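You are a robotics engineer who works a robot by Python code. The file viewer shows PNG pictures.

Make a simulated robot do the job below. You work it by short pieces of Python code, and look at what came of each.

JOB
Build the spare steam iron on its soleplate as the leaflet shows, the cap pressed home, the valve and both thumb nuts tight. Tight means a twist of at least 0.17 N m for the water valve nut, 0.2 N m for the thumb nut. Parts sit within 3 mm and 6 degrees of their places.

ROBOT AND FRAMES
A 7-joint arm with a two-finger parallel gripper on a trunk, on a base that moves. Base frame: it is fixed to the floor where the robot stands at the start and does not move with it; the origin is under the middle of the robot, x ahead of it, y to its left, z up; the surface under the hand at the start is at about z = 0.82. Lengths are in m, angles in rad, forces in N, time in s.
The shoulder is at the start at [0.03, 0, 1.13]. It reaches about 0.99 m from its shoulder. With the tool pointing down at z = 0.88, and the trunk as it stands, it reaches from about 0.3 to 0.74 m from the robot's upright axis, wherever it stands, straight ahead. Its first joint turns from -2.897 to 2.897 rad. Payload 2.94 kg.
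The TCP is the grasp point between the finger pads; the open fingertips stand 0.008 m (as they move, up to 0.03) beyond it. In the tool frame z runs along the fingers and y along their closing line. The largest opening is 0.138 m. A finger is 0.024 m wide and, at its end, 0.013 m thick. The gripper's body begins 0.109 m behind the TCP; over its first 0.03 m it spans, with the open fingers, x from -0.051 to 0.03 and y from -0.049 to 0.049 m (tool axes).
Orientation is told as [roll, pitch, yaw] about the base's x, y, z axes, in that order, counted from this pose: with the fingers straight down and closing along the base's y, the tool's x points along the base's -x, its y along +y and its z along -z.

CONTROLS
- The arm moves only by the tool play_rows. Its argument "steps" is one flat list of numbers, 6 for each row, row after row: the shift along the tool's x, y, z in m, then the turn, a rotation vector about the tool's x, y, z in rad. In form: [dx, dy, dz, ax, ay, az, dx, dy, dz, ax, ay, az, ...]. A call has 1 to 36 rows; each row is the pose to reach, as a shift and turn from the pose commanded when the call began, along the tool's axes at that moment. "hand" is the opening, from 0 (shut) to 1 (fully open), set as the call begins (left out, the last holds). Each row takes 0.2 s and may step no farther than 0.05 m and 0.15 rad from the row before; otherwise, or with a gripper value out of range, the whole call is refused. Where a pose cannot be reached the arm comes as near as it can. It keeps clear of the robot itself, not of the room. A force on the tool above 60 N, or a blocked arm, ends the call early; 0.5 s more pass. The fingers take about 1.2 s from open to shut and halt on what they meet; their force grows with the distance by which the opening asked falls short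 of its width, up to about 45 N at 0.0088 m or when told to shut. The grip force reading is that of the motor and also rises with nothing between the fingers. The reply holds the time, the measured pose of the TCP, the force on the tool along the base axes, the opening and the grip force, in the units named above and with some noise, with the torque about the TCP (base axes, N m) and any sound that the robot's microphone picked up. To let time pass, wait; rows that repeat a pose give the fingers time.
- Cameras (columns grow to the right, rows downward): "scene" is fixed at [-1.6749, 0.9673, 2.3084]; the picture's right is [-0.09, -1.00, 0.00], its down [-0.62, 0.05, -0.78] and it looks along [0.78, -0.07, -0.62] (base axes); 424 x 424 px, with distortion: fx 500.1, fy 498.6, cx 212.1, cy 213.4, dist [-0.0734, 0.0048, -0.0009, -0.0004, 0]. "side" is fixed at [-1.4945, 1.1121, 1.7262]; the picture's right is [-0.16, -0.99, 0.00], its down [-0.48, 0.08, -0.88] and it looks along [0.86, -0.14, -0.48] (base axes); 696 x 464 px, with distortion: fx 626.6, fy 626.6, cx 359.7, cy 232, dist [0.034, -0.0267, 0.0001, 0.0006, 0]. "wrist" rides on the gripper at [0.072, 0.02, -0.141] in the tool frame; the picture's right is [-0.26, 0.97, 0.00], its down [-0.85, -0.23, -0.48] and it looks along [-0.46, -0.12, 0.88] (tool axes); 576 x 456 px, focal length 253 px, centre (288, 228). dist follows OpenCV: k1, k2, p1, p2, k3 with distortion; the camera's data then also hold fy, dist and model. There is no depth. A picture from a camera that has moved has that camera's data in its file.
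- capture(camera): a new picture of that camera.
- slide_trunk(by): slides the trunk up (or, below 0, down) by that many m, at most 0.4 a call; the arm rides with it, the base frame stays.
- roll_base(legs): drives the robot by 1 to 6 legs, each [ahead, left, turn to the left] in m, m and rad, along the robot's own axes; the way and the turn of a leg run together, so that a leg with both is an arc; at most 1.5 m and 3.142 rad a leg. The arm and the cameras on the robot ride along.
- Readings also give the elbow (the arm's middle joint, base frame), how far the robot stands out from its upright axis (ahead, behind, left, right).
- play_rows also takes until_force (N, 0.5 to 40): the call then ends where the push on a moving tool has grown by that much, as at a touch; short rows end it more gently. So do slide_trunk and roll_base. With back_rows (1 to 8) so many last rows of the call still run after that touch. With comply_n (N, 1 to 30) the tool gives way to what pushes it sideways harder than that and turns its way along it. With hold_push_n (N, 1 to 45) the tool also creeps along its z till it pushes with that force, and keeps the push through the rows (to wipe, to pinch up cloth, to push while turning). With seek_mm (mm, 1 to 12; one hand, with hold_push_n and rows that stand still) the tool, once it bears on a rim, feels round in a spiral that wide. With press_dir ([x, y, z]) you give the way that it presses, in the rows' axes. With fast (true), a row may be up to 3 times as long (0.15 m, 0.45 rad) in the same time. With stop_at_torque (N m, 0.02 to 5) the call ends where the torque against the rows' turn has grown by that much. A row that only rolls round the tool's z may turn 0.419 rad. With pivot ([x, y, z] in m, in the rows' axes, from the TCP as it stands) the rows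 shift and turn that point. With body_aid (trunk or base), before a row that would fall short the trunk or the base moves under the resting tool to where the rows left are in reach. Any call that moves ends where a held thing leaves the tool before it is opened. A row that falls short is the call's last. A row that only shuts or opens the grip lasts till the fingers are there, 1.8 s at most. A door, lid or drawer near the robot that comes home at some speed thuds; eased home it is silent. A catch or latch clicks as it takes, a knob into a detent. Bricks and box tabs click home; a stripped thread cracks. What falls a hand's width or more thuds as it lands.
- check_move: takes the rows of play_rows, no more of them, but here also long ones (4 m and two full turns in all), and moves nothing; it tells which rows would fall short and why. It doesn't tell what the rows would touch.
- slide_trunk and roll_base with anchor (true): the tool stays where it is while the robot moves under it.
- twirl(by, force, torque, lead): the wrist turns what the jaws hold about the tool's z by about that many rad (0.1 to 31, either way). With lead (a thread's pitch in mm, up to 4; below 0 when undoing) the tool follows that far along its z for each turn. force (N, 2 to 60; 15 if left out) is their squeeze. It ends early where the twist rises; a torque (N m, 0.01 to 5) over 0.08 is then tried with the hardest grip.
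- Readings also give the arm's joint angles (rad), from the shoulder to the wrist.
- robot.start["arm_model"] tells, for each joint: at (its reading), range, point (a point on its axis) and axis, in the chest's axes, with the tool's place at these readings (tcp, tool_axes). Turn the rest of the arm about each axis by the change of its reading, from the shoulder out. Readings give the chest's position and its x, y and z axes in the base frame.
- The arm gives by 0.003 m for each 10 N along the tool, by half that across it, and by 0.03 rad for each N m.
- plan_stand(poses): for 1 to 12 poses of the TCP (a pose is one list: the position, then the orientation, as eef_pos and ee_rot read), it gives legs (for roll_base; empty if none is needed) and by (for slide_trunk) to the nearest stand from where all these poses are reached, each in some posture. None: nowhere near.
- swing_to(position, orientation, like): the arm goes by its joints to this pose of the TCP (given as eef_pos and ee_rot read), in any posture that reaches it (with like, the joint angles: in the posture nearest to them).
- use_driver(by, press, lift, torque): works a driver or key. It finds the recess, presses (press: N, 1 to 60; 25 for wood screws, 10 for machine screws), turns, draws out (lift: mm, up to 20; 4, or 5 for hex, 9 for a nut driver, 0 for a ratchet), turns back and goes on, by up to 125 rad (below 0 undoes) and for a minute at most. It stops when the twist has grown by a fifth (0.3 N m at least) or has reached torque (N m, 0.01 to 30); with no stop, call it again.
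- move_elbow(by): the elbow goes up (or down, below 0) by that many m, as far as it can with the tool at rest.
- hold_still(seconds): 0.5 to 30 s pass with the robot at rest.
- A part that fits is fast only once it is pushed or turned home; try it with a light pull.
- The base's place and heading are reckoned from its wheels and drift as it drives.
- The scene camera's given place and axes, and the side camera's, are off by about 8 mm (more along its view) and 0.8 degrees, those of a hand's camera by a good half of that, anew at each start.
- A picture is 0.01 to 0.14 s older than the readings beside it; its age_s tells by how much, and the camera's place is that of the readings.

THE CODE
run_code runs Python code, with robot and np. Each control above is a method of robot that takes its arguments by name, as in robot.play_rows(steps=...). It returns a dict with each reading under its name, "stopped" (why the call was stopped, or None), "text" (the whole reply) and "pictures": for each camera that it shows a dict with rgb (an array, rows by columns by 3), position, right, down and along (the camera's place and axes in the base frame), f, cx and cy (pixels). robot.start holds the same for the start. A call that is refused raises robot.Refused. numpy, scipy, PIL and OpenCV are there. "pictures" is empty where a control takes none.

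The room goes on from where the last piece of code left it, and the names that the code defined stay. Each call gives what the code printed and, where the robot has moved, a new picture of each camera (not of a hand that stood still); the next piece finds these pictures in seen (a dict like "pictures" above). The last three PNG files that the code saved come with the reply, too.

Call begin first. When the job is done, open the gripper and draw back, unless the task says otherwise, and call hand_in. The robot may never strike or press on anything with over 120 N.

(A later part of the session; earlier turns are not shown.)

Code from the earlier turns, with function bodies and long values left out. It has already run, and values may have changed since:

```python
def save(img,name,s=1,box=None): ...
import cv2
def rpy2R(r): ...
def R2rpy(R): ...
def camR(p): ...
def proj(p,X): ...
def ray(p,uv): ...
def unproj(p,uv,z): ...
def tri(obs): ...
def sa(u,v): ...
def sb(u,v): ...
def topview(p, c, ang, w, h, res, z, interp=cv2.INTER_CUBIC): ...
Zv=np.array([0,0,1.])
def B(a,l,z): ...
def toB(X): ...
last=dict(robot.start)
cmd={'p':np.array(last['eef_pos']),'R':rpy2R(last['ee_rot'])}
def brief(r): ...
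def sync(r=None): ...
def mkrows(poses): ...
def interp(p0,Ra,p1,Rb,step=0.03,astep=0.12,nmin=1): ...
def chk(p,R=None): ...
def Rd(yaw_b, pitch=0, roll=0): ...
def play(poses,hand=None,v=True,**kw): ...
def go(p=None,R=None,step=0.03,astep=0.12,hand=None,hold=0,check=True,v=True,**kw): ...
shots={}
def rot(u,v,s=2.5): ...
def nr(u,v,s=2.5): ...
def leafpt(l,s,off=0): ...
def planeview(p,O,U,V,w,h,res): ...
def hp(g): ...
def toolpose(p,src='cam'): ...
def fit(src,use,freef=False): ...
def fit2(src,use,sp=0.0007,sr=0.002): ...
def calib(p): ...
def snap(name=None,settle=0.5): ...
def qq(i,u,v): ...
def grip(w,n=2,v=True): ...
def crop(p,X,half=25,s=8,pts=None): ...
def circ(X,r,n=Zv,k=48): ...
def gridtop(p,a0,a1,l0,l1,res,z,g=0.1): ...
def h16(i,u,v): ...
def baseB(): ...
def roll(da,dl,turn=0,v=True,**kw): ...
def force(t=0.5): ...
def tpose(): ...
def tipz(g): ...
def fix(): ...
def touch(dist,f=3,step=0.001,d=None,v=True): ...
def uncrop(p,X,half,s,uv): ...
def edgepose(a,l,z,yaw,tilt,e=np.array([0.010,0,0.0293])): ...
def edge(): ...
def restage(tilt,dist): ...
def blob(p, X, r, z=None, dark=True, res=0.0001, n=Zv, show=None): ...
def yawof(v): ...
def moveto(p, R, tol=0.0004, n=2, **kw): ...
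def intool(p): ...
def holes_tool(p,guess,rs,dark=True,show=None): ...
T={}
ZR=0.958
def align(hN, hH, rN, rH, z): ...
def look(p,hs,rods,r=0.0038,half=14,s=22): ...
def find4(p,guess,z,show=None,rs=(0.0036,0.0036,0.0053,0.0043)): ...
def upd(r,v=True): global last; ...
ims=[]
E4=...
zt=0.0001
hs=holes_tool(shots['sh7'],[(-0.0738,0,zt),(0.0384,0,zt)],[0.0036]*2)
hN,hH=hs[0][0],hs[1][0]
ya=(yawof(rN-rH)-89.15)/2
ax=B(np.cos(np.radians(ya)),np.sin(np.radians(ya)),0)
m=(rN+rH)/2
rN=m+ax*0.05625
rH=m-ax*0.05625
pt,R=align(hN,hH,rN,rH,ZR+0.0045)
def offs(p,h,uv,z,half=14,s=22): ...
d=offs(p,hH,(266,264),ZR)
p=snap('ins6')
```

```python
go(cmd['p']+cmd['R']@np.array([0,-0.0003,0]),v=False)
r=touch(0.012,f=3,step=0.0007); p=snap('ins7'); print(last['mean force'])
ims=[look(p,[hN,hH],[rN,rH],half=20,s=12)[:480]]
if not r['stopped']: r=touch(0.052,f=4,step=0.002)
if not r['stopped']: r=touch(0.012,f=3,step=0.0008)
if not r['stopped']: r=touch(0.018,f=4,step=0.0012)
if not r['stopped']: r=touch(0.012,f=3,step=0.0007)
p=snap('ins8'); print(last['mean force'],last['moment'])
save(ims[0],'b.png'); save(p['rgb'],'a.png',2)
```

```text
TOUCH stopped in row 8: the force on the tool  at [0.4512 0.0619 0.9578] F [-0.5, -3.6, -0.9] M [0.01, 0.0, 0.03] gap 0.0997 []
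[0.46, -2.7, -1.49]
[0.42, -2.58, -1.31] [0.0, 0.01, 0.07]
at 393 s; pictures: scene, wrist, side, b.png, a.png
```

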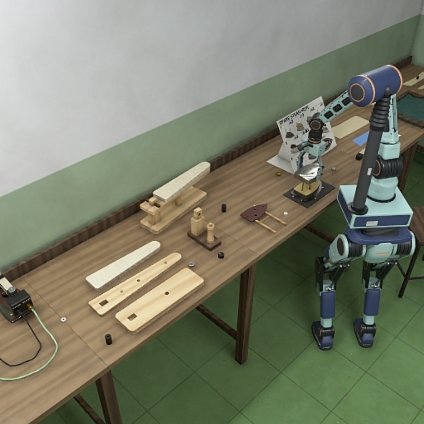

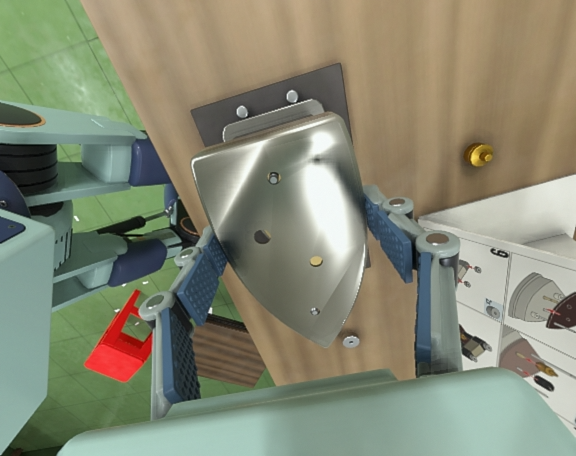

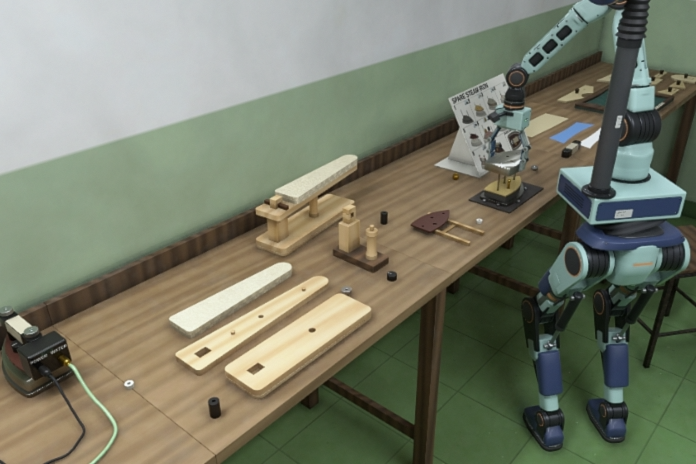

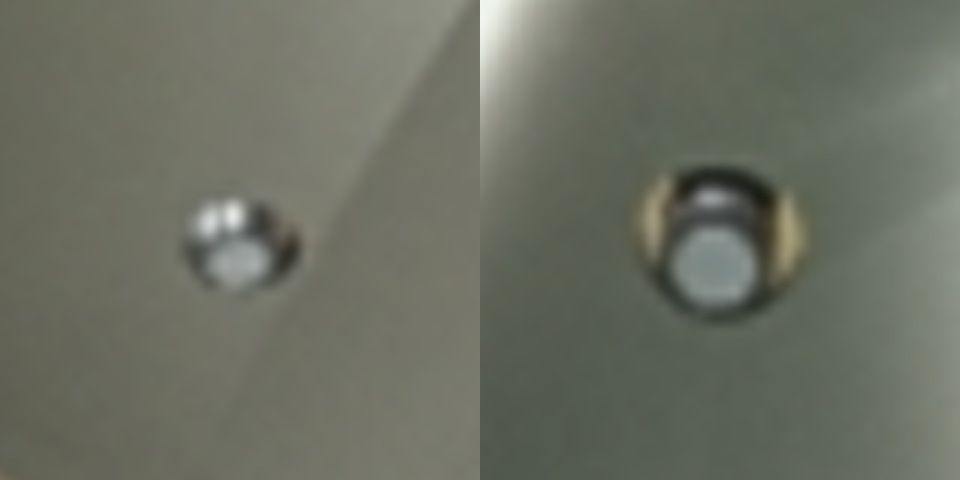

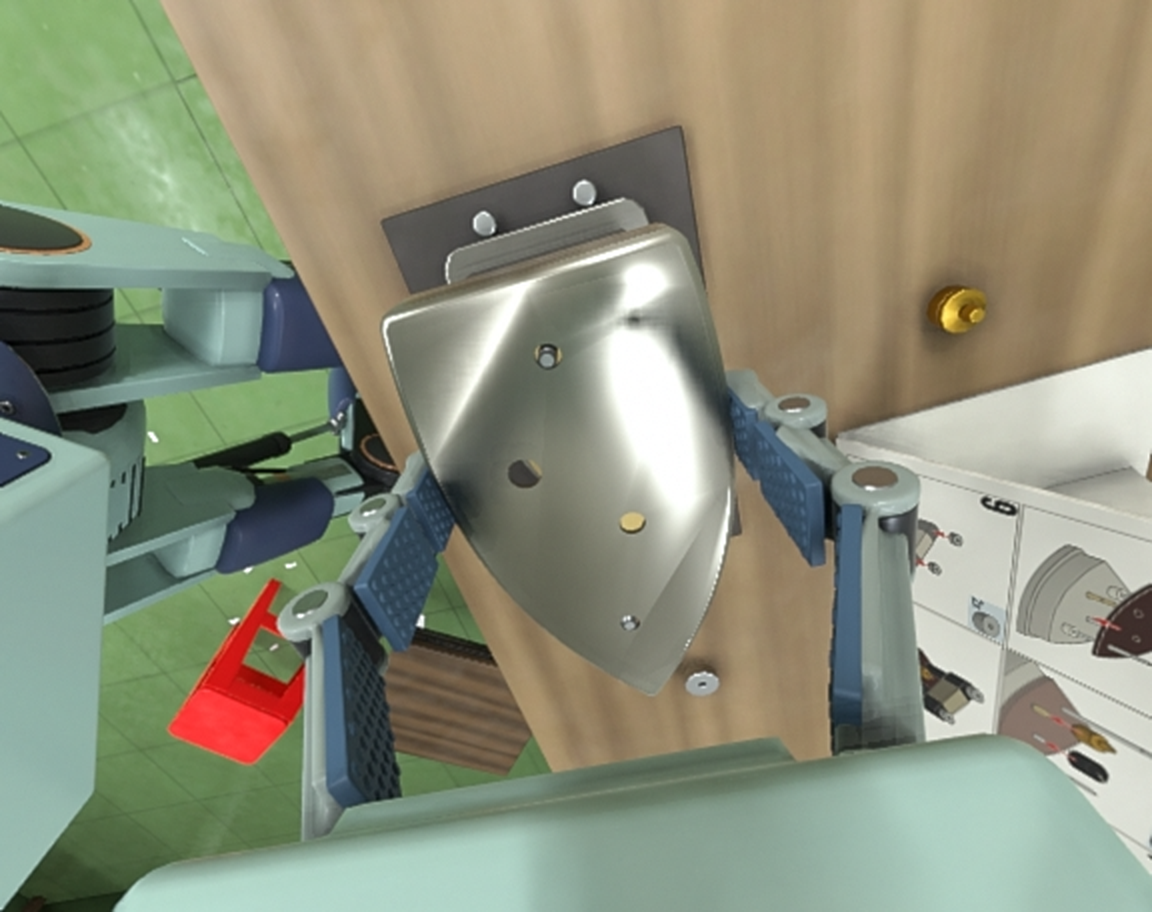

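```python
def slide_down(ztarget,w=0.0,f=3.5,step=0.0012,maxit=14,fz=2.0):
    # down along the rods, giving way sideways; ends on a push from below or at ztarget (TCP)
    for it in range(maxit):
        F=force(0.6); lat=np.array([F[0],F[1],0])
        if np.linalg.norm(lat)>1.0:
            go(cmd['p']+lat*0.00017,v=False,check=False); F=force(0.6)
        z=(tpose()[0][2]+last['eef_pos'][2])/2; print('  z %.4f F'%z,F)
        if F[2]+w>fz and np.hypot(F[0],F[1])<F[2]+w: return 'bears'
        if z<=ztarget+0.0005: return 'depth'
        r=touch(min(z-ztarget,0.02),f=f,step=step,v=False)
        if r['stopped']:
            F=force(0.6)
            if np.hypot(F[0],F[1])<1.2:
                go(cmd['p']-0.0012*Zv,v=False,check=False,step=0.0006)
    return 'iters'
print(slide_down(0.858,w=1.4))
p=snap('ins8'); print(toB(p['tp']),last['mean force'],last['moment'])
save(p['rgb'],'a.png',2)
```

```text
z 0.9578 F [-0.61 -0.9  -1.86]
  z 0.9374 F [ 0.24  0.52 -1.4 ]
  z 0.9194 F [ 0.34 -0.14 -1.72]
  z 0.8979 F [ 0.12 -0.1  -1.75]
  z 0.8792 F [ 0.15 -0.42 -1.79]
  z 0.8687 F [-0.79 -0.11 -1.86]
  z 0.8652 F [1.03 0.19 2.46]
bears
[0.4507 0.0587 0.8656] [1.4, 0.25, 1.8] [-0.14, 0.08, 0.03]
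at 421 s; pictures: scene, wrist, side, a.png
```

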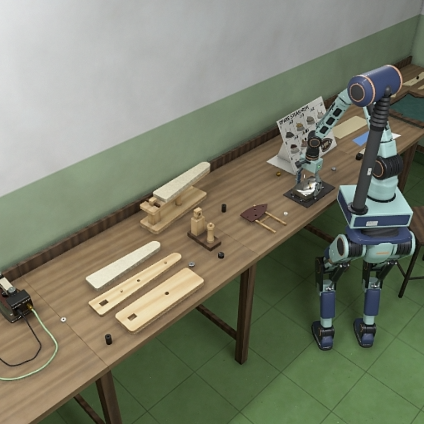

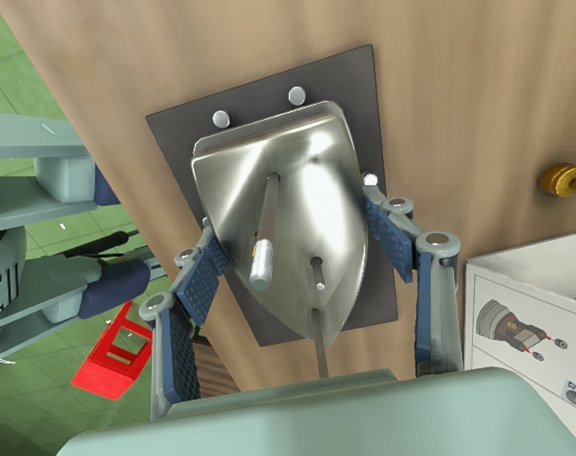

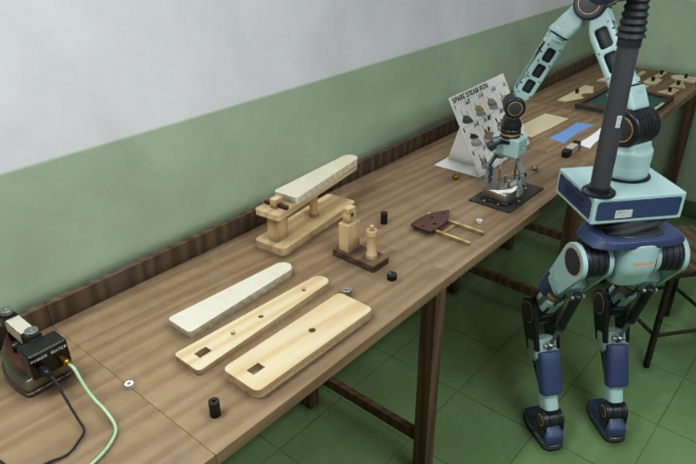

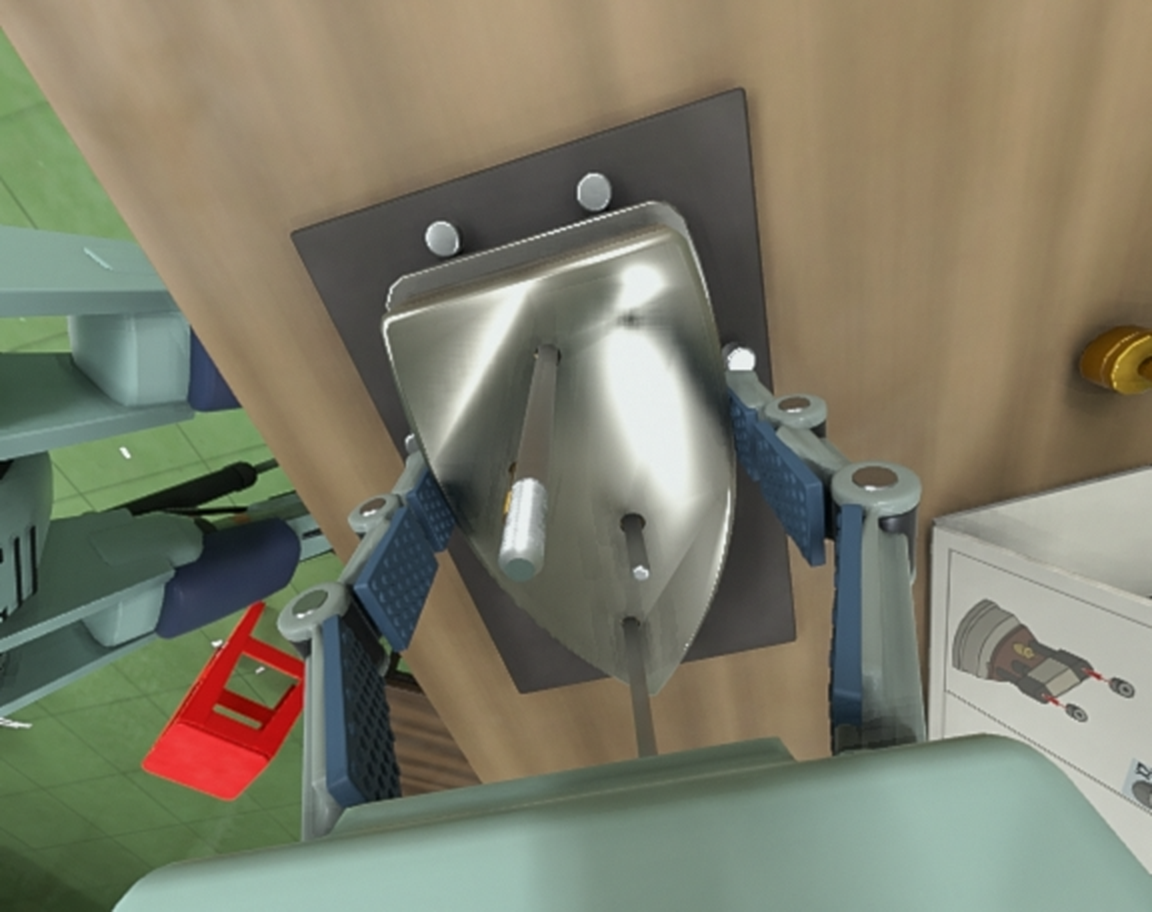

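```python
grip(0.12,v=False)
go(cmd['p']+0.14*Zv,step=0.015,v=False); snap('after_shell')
go(B(0.44,0.15,1.01),Rd(-90,0),hand=1,v=False)
go(B(0.45,0.16,0.97),Rd(-90,35),v=False); snap('ls0')
go(B(0.44,0.2,1.02),Rd(-60,10),v=False)
save(np.hstack([shots['after_shell']['rgb'],shots['ls0']['rgb']]),'a.png',1.6)
```

```text
at 430 s; pictures: scene, wrist, side, a.png
```

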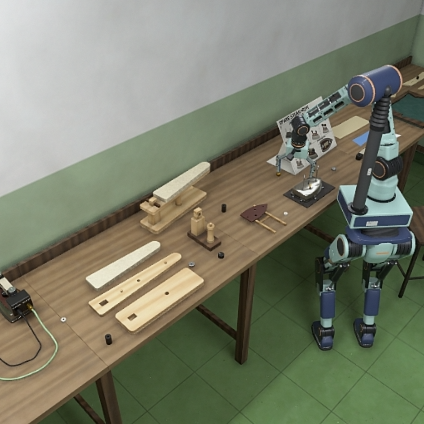

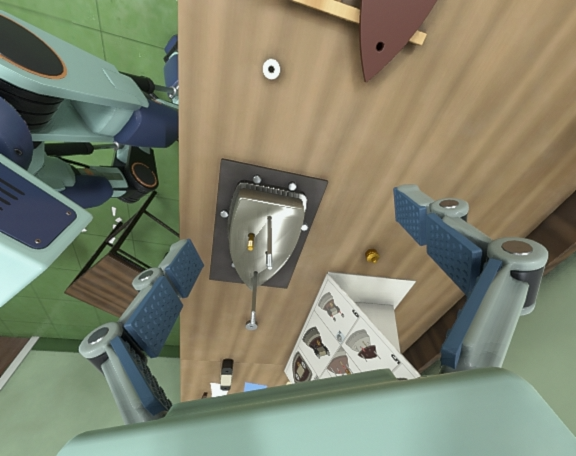

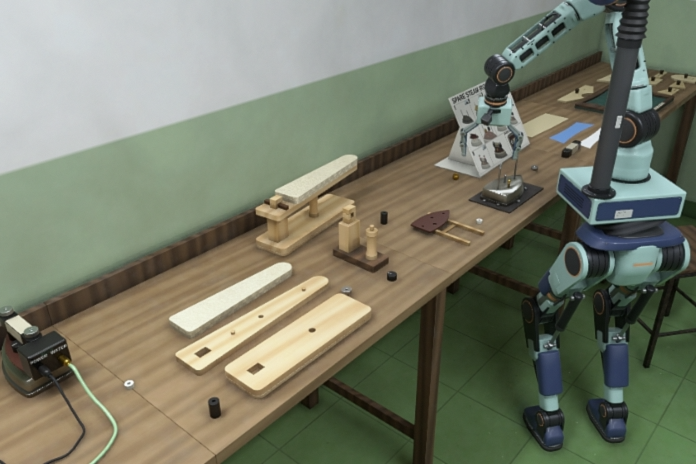

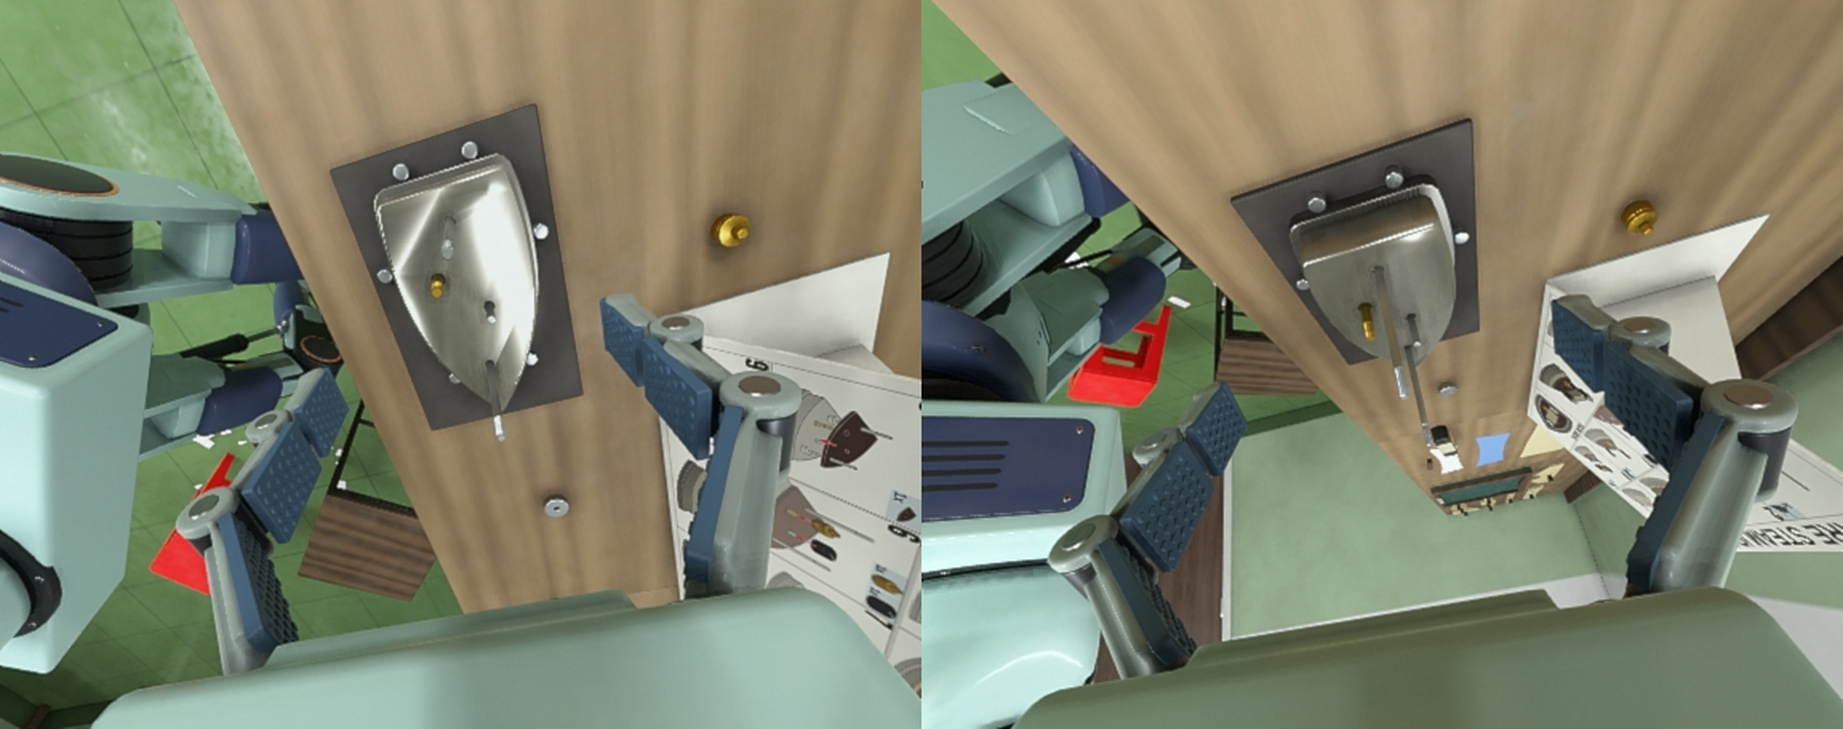

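```python
go(B(0.45,0.25,1.02),Rd(0),hand=0.045/0.138,v=False)
go(B(0.49,0.25,0.92),Rd(0),v=False); snap('sp0')
go(B(0.415,0.266,0.885),Rd(0),step=0.015,v=False); snap('sp1')
X0=B(0.415,0.266,0.83)
save(np.hstack([crop(shots[k],X0,25,14,[X0]) for k in ('sp0','sp1')]),'b.png')
```

```text
at 436 s; pictures: scene, wrist, side, b.png
```

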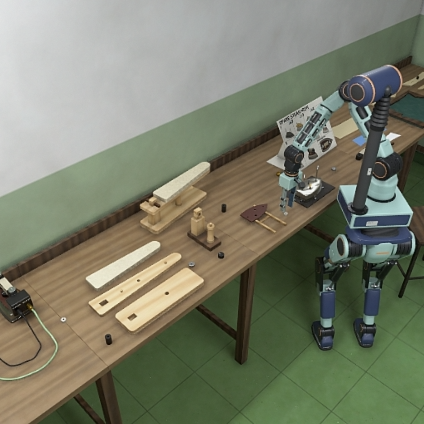

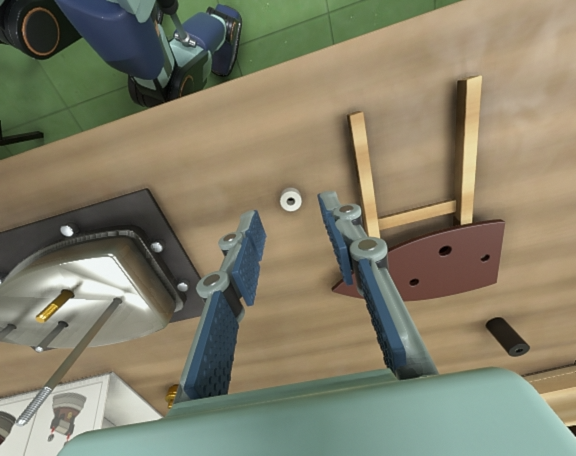

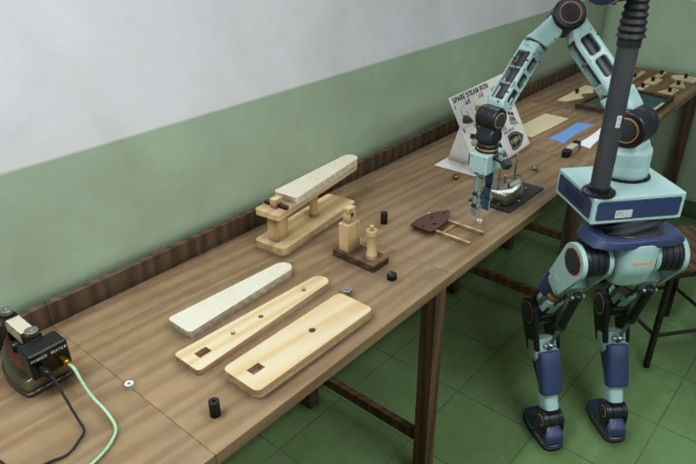

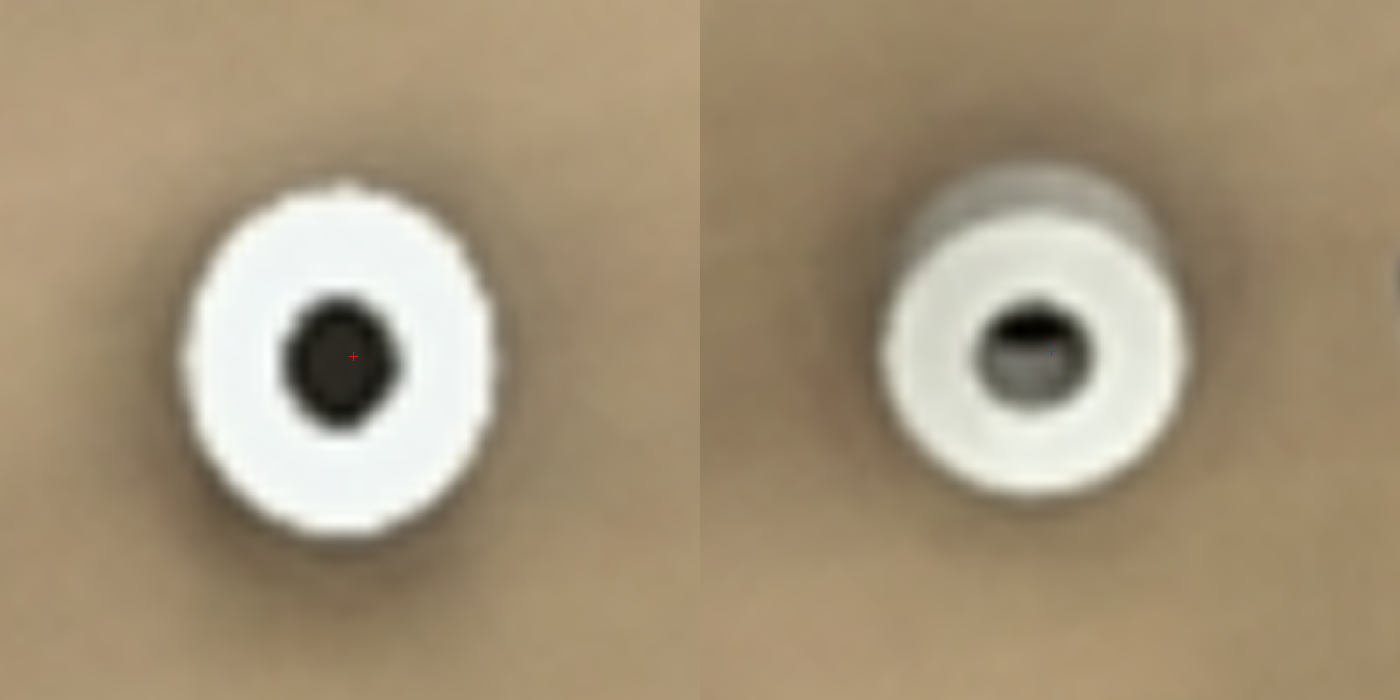

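```python
X,e=tri([(shots['sp0'],uncrop(shots['sp0'],X0,25,14,(340,362))),(shots['sp1'],uncrop(shots['sp1'],X0,25,14,(334,355)))]); print(toB(X),e)
p=shots['sp1']; Xs=unproj(p,uncrop(p,X0,25,14,(334,355)),0.830)
save(crop(p,X0,25,14,[circ(Xs,0.009),circ(Xs-0.010*Zv,0.009),circ(Xs,0.0036)]),'b.png')
def rel(d,**kw): return go(cmd['p']+d,v=False,**kw)
def center_on(p,X,xy=(0,0)):
    # relative move that puts X on the tool's axis (level tool)
    d=X-(p['tp']+p['tR']@np.array([xy[0],xy[1],(p['tp'][2]-X[2])])); d[2]=0; return d
d=center_on(p,Xs); print(d); rel(d)
grip(0.034,v=False)
rel(-(p['tp'][2]-0.8555)*Zv,step=0.008)
touch(0.010,step=0.0007); rel(0.0015*Zv)
grip(0.012,n=3); p=snap('sp2'); rel(0.03*Zv,step=0.008); p=snap('sp3')
q=intool(p); save(np.hstack([crop(intool(shots[k]),np.array([0,0,0.0215]),25,14,[np.array([0,0,0.0215])]) for k in ('sp2','sp3')]),'a.png')
```

```text
[0.4151 0.2651 0.8297] [array([-0.2,  0. ]), array([ 0.2, -0. ])]
[-0.0007 -0.0001  0.    ]
TOUCH stopped in row 15: the force on the tool at [0.4151 0.2665 0.8495] F [-0.2, 0.2, 0.4] M [-0.01, -0.01, 0.02] gap 0.0338 []
t=443.4 B [0.4156 0.2663 0.8502] rpy [-0.001 -0.008  0.694] F [-0.1, -0.3, -0.1] M [0.0, 0.02, -0.01] gap 0.0176 gf 22.2 stop: None
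   > mean force: [-0.15, 0.12, -0.07]
   > joints allow a turn about the tool's z of: [2.793, -4.712]
at 446 s; pictures: scene, wrist, side, b.png, a.png
```

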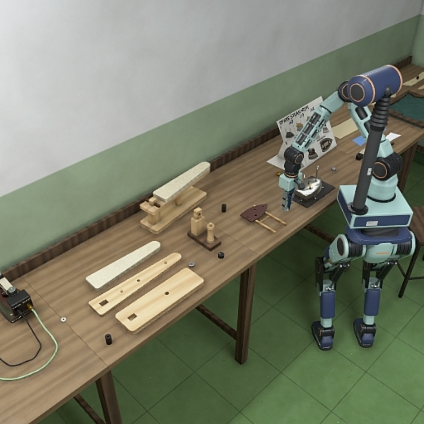

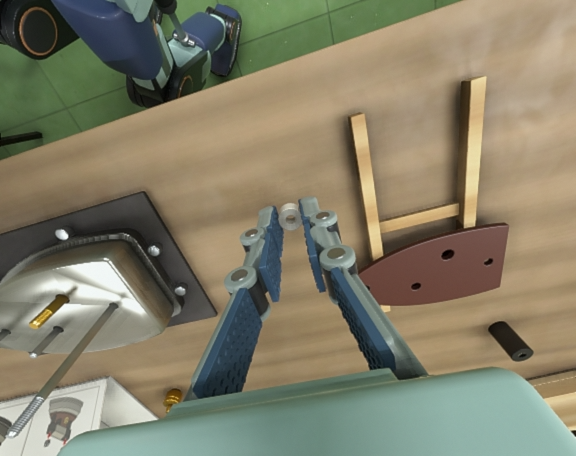

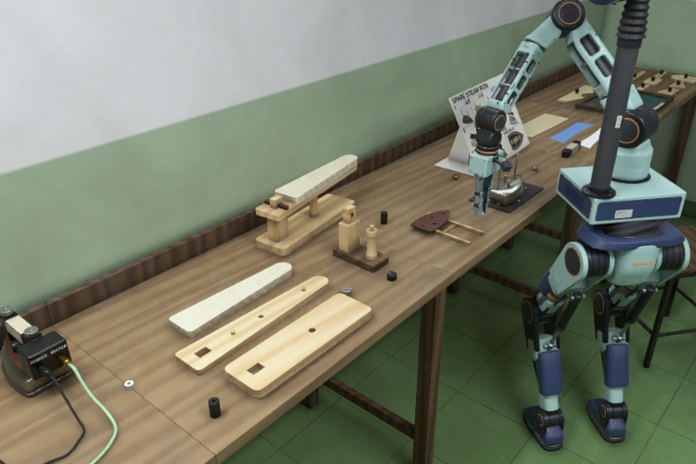

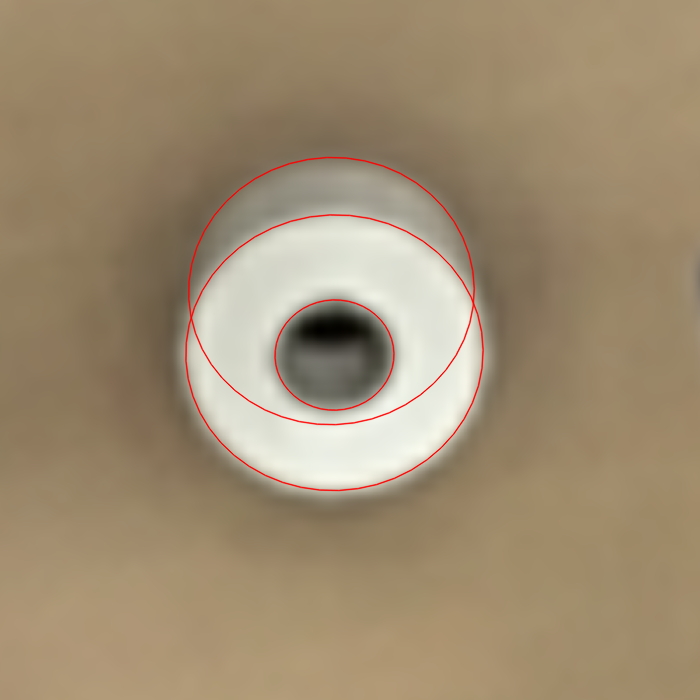

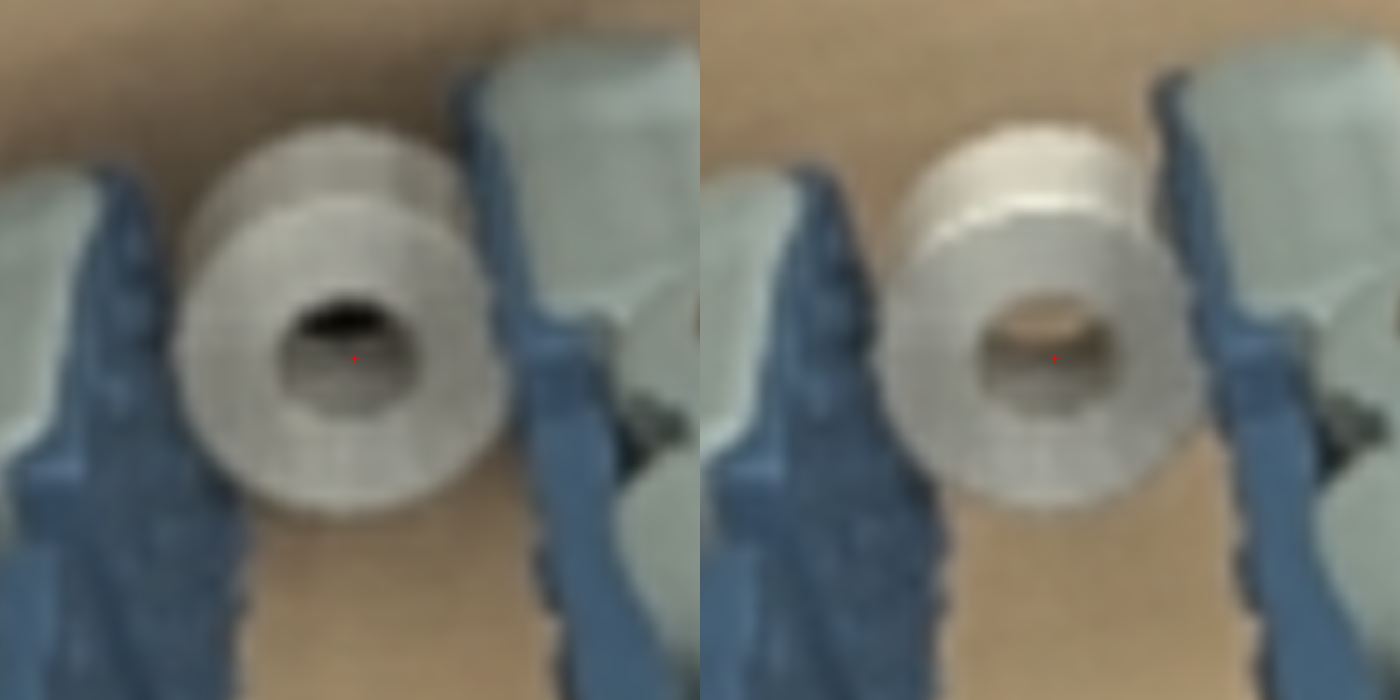

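```python
def inhand(p,z,uv,half=25,s=14):
    q=intool(p); return unproj(q,uncrop(q,np.array([0,0,z]),half,s,uv),z)
hs=inhand(shots['sp3'],0.0215,(345,357)); print(hs)
def sight(rod,R,ztool,x=0.022,name='s',zsafe=1.03):
    pt=rod-R@np.array([x,0,ztool])
    if cmd['p'][2]<zsafe-0.001: go(np.array([*cmd['p'][:2],zsafe]),step=0.02,v=False)
    go(np.array([pt[0],pt[1],max(zsafe,pt[2])]),R,step=0.025,v=False)
    go(pt,R,step=0.012,v=False); p=snap(name)
    save(np.hstack([crop(p,rod,14,22,[rod]),cv2.resize(p['rgb'][130:284,211:365],(616,616),interpolation=cv2.INTER_CUBIC)]),'a.png')
    return p
force(); fix()
p=sight(rN,Rd(-90),0.037)
```

```text
[ 0.0003 -0.0005  0.0215]
at 453 s; pictures: scene, wrist, side, a.png
```

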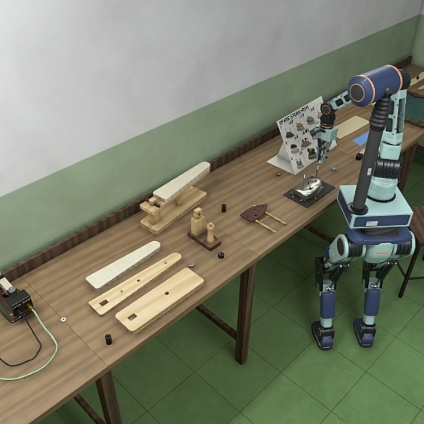

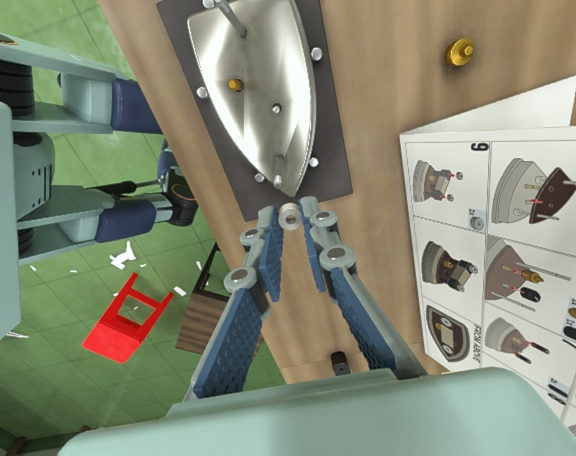

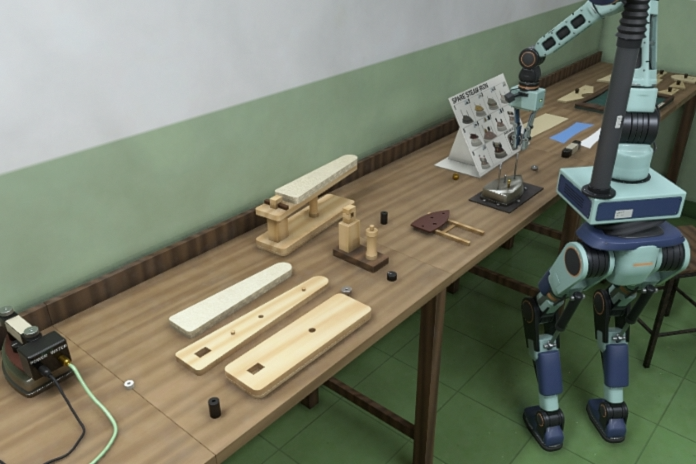

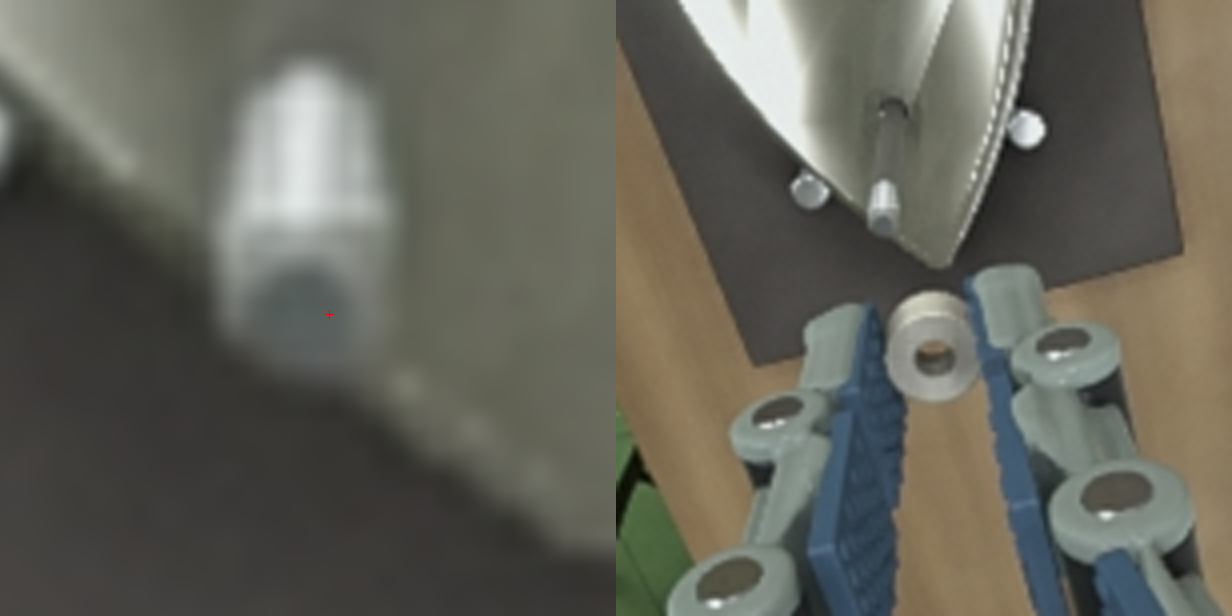

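```python
def rod_offset(p,rod,uv,h,half=14,s=22):
    q=intool(p); px=uncrop(p,rod,half,s,uv)
    ztcp=np.mean([p['tp'][2],p['eef_pos'][2],p['cmd'][0][2]])
    Xt=unproj(q,px,ztcp-rod[2]); d=cmd['R']@np.array([Xt[0]-h[0],Xt[1]-h[1],0]); d[2]=0
    print('rod in tool',Xt,'world',toB(unproj(p,px,rod[2]))); return d
rel(rod_offset(p,rN,(302,320),hs),step=0.006); rel(-0.003*Zv)
snap('s1')
r=touch(0.016,f=2.5,step=0.0007); p=snap('s2'); print(last['mean force'])
save(np.hstack([crop(intool(shots[k]),hs,25,14) for k in ('s1','s2')]),'a.png')
```

```text
rod in tool [ 0.0218 -0.0045  0.0374] world [ 0.4512 -0.0122  0.958 ]
TOUCH stopped in row 14: the force on the tool at [ 0.4507 -0.014   0.9839] F [1.9, 1.6, -0.7] M [0.02, -0.04, -0.03] gap 0.0176 []
[1.79, 1.91, -0.79]
at 459 s; pictures: scene, wrist, side, a.png
```

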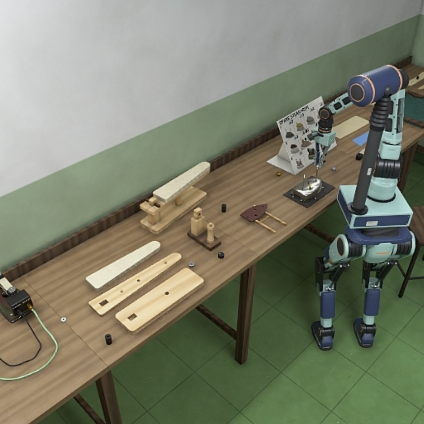

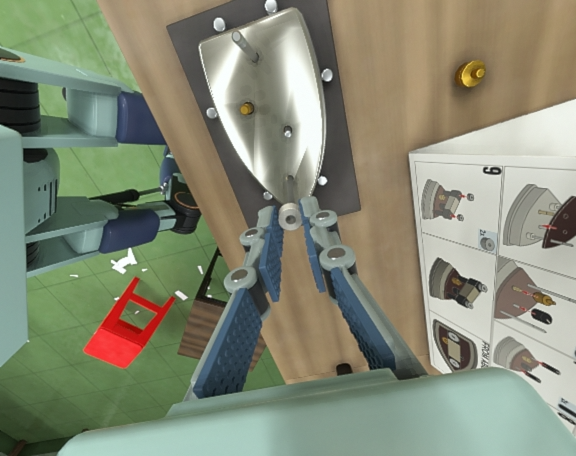

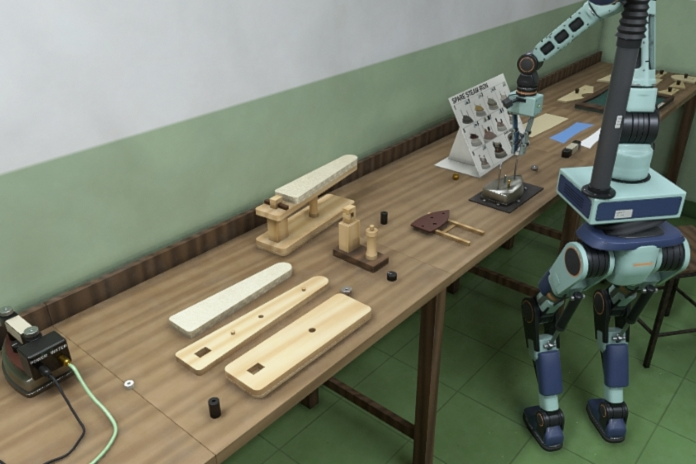

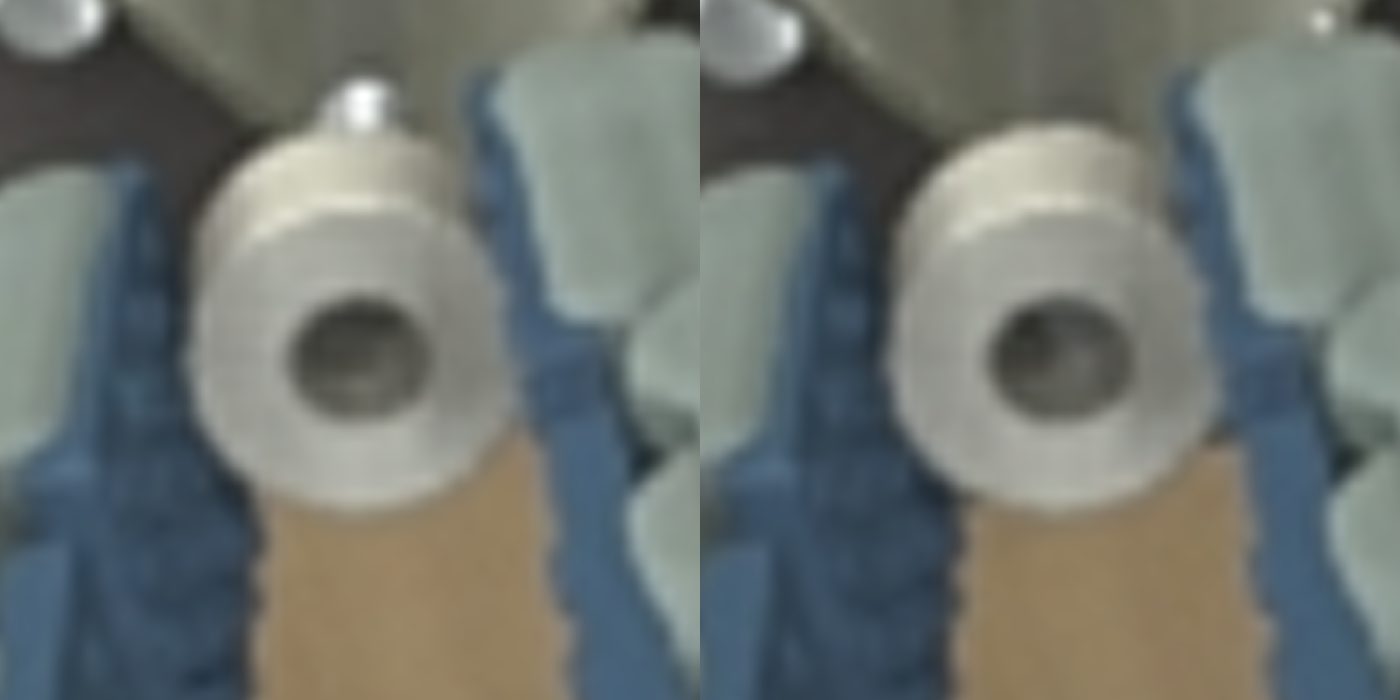

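```python
res_=slide_down(0.892,step=0.0015); print(res_)
p=snap('s3'); print(toB(p['tp']))
if abs(p['tp'][2]-0.896)<0.003:
    grip(0.034,v=False); rel(0.004*Zv); snap('s4'); go(np.array([*cmd['p'][:2],1.02]),step=0.015,v=False)
    save(np.hstack([shots['s3']['rgb'],shots['s4']['rgb']]),'a.png',1.5)
```

```text
z 0.9835 F [ 0.85  1.47 -0.46]
  z 0.9717 F [ 0.11  0.17 -0.1 ]
  z 0.9604 F [0.8  0.29 0.08]
  z 0.9393 F [0.01 0.29 0.09]
  z 0.9191 F [ 0.17  0.12 -0.37]
  z 0.9002 F [ 0.24 -0.03  0.24]
  z 0.8954 F [ 0.65 -0.6  -0.05]
  z 0.8961 F [ 2.5  -0.48  0.33]
  z 0.8964 F [-0.95  0.96  2.78]
bears
[ 0.4514 -0.0138  0.8958]
at 497 s; pictures: scene, wrist, side, a.png
```

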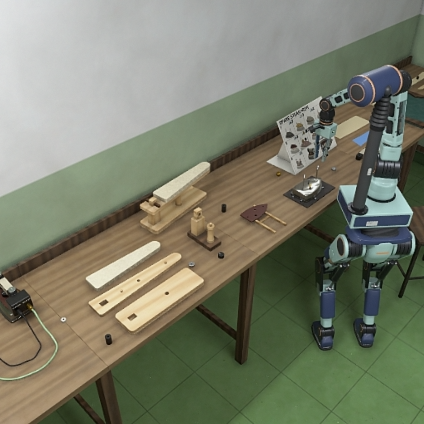

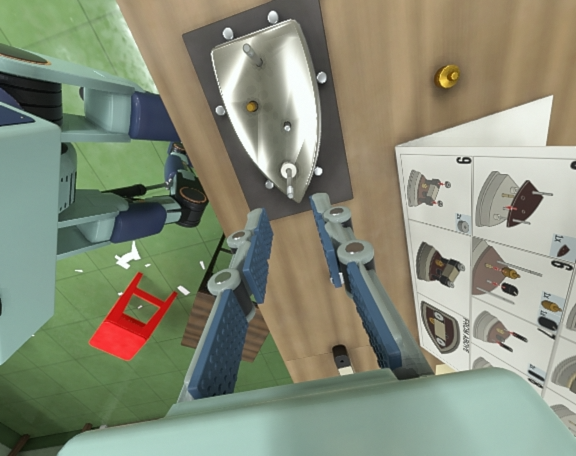

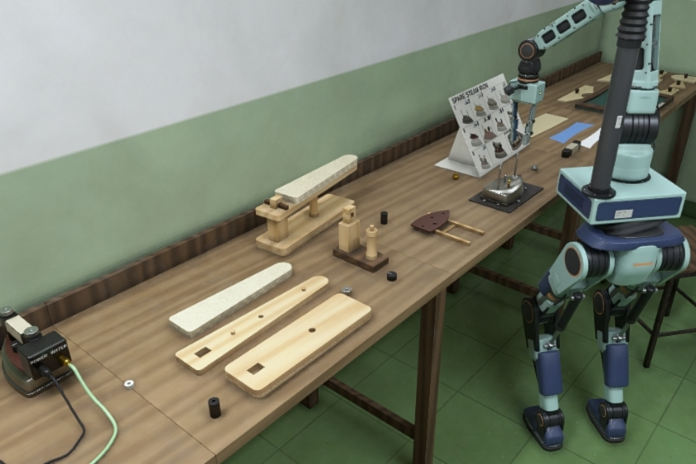

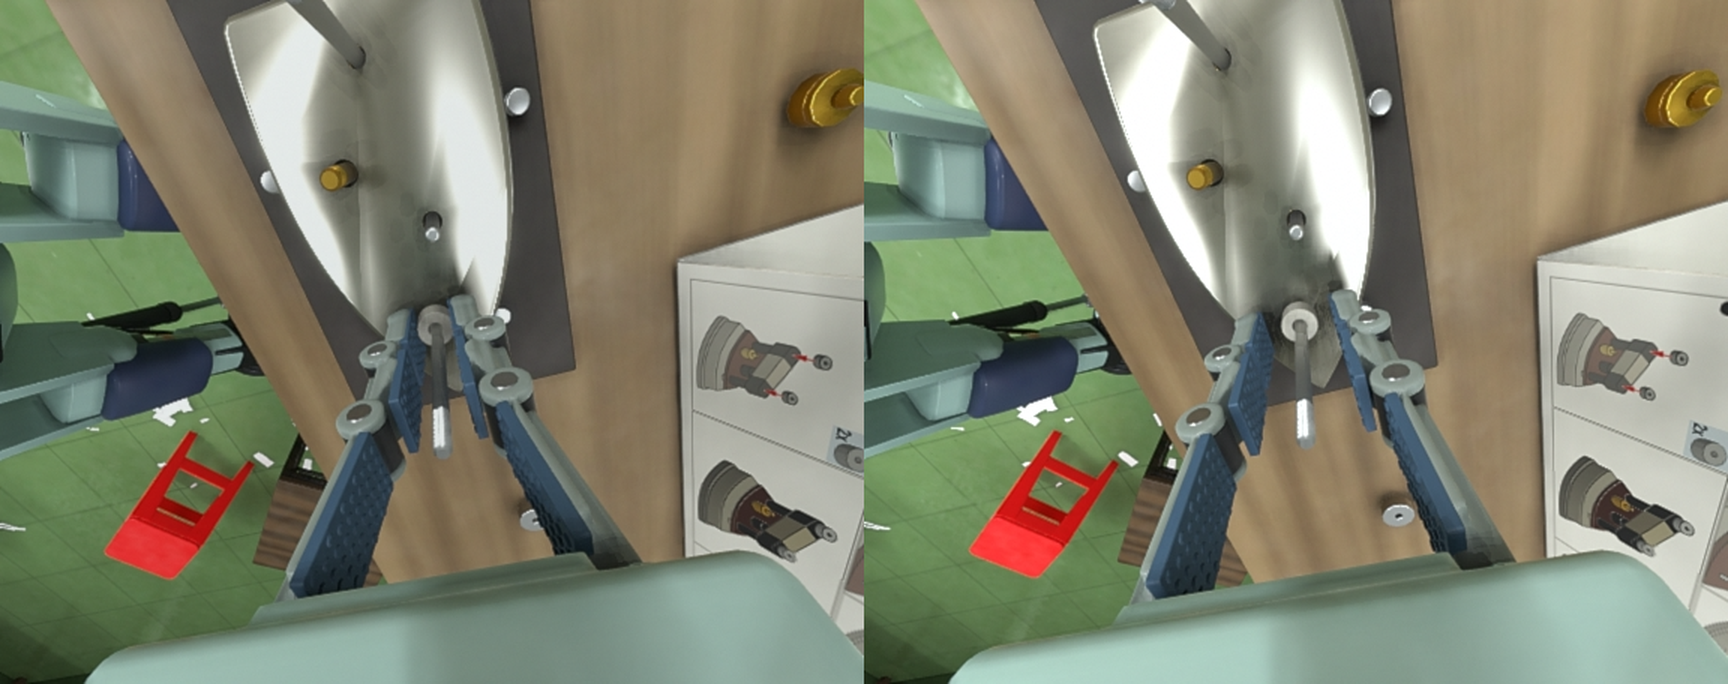

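```python
go(B(0.47,0.05,1.16),Rd(0),v=False)
roll(-0.10,0); roll(0,1.0); force(); fix()
go(B(0.55,1.33,1.08),Rd(20),hand=0.045/0.138,v=False); snap('left0')
save(shots['left0']['rgb'],'a.png',2)
save(gridtop(shots['left0'],0.28,0.8,1.1,1.6,0.0005,0.83,0.05),'b.png')
```

```text
dt 1.50 (array([-0.022 ,  0.0307]), np.float64(-39.94270422048692)) cmd err [-0.0019 -0.0016 -0.0046]
t=501.4 B [0.3729 0.049  1.1651] rpy [0.002 0.002 0.7  ] F [0.2, 0.1, 0.2] M [0.0, -0.01, 0.0] gap 0.0336 gf 0.2 stop: None
dt 6.90 (array([-0.0346,  1.0346]), np.float64(-42.119943841984046)) cmd err [-0.0018 -0.0013 -0.0052]
t=508.3 B [0.3604 1.0402 1.165 ] rpy [0.001 0.004 0.669] F [-0.5, -0.2, -0.3] M [0.0, 0.01, -0.01] gap 0.0336 gf 0.7 stop: None
at 512 s; pictures: scene, wrist, side, a.png, b.png
```

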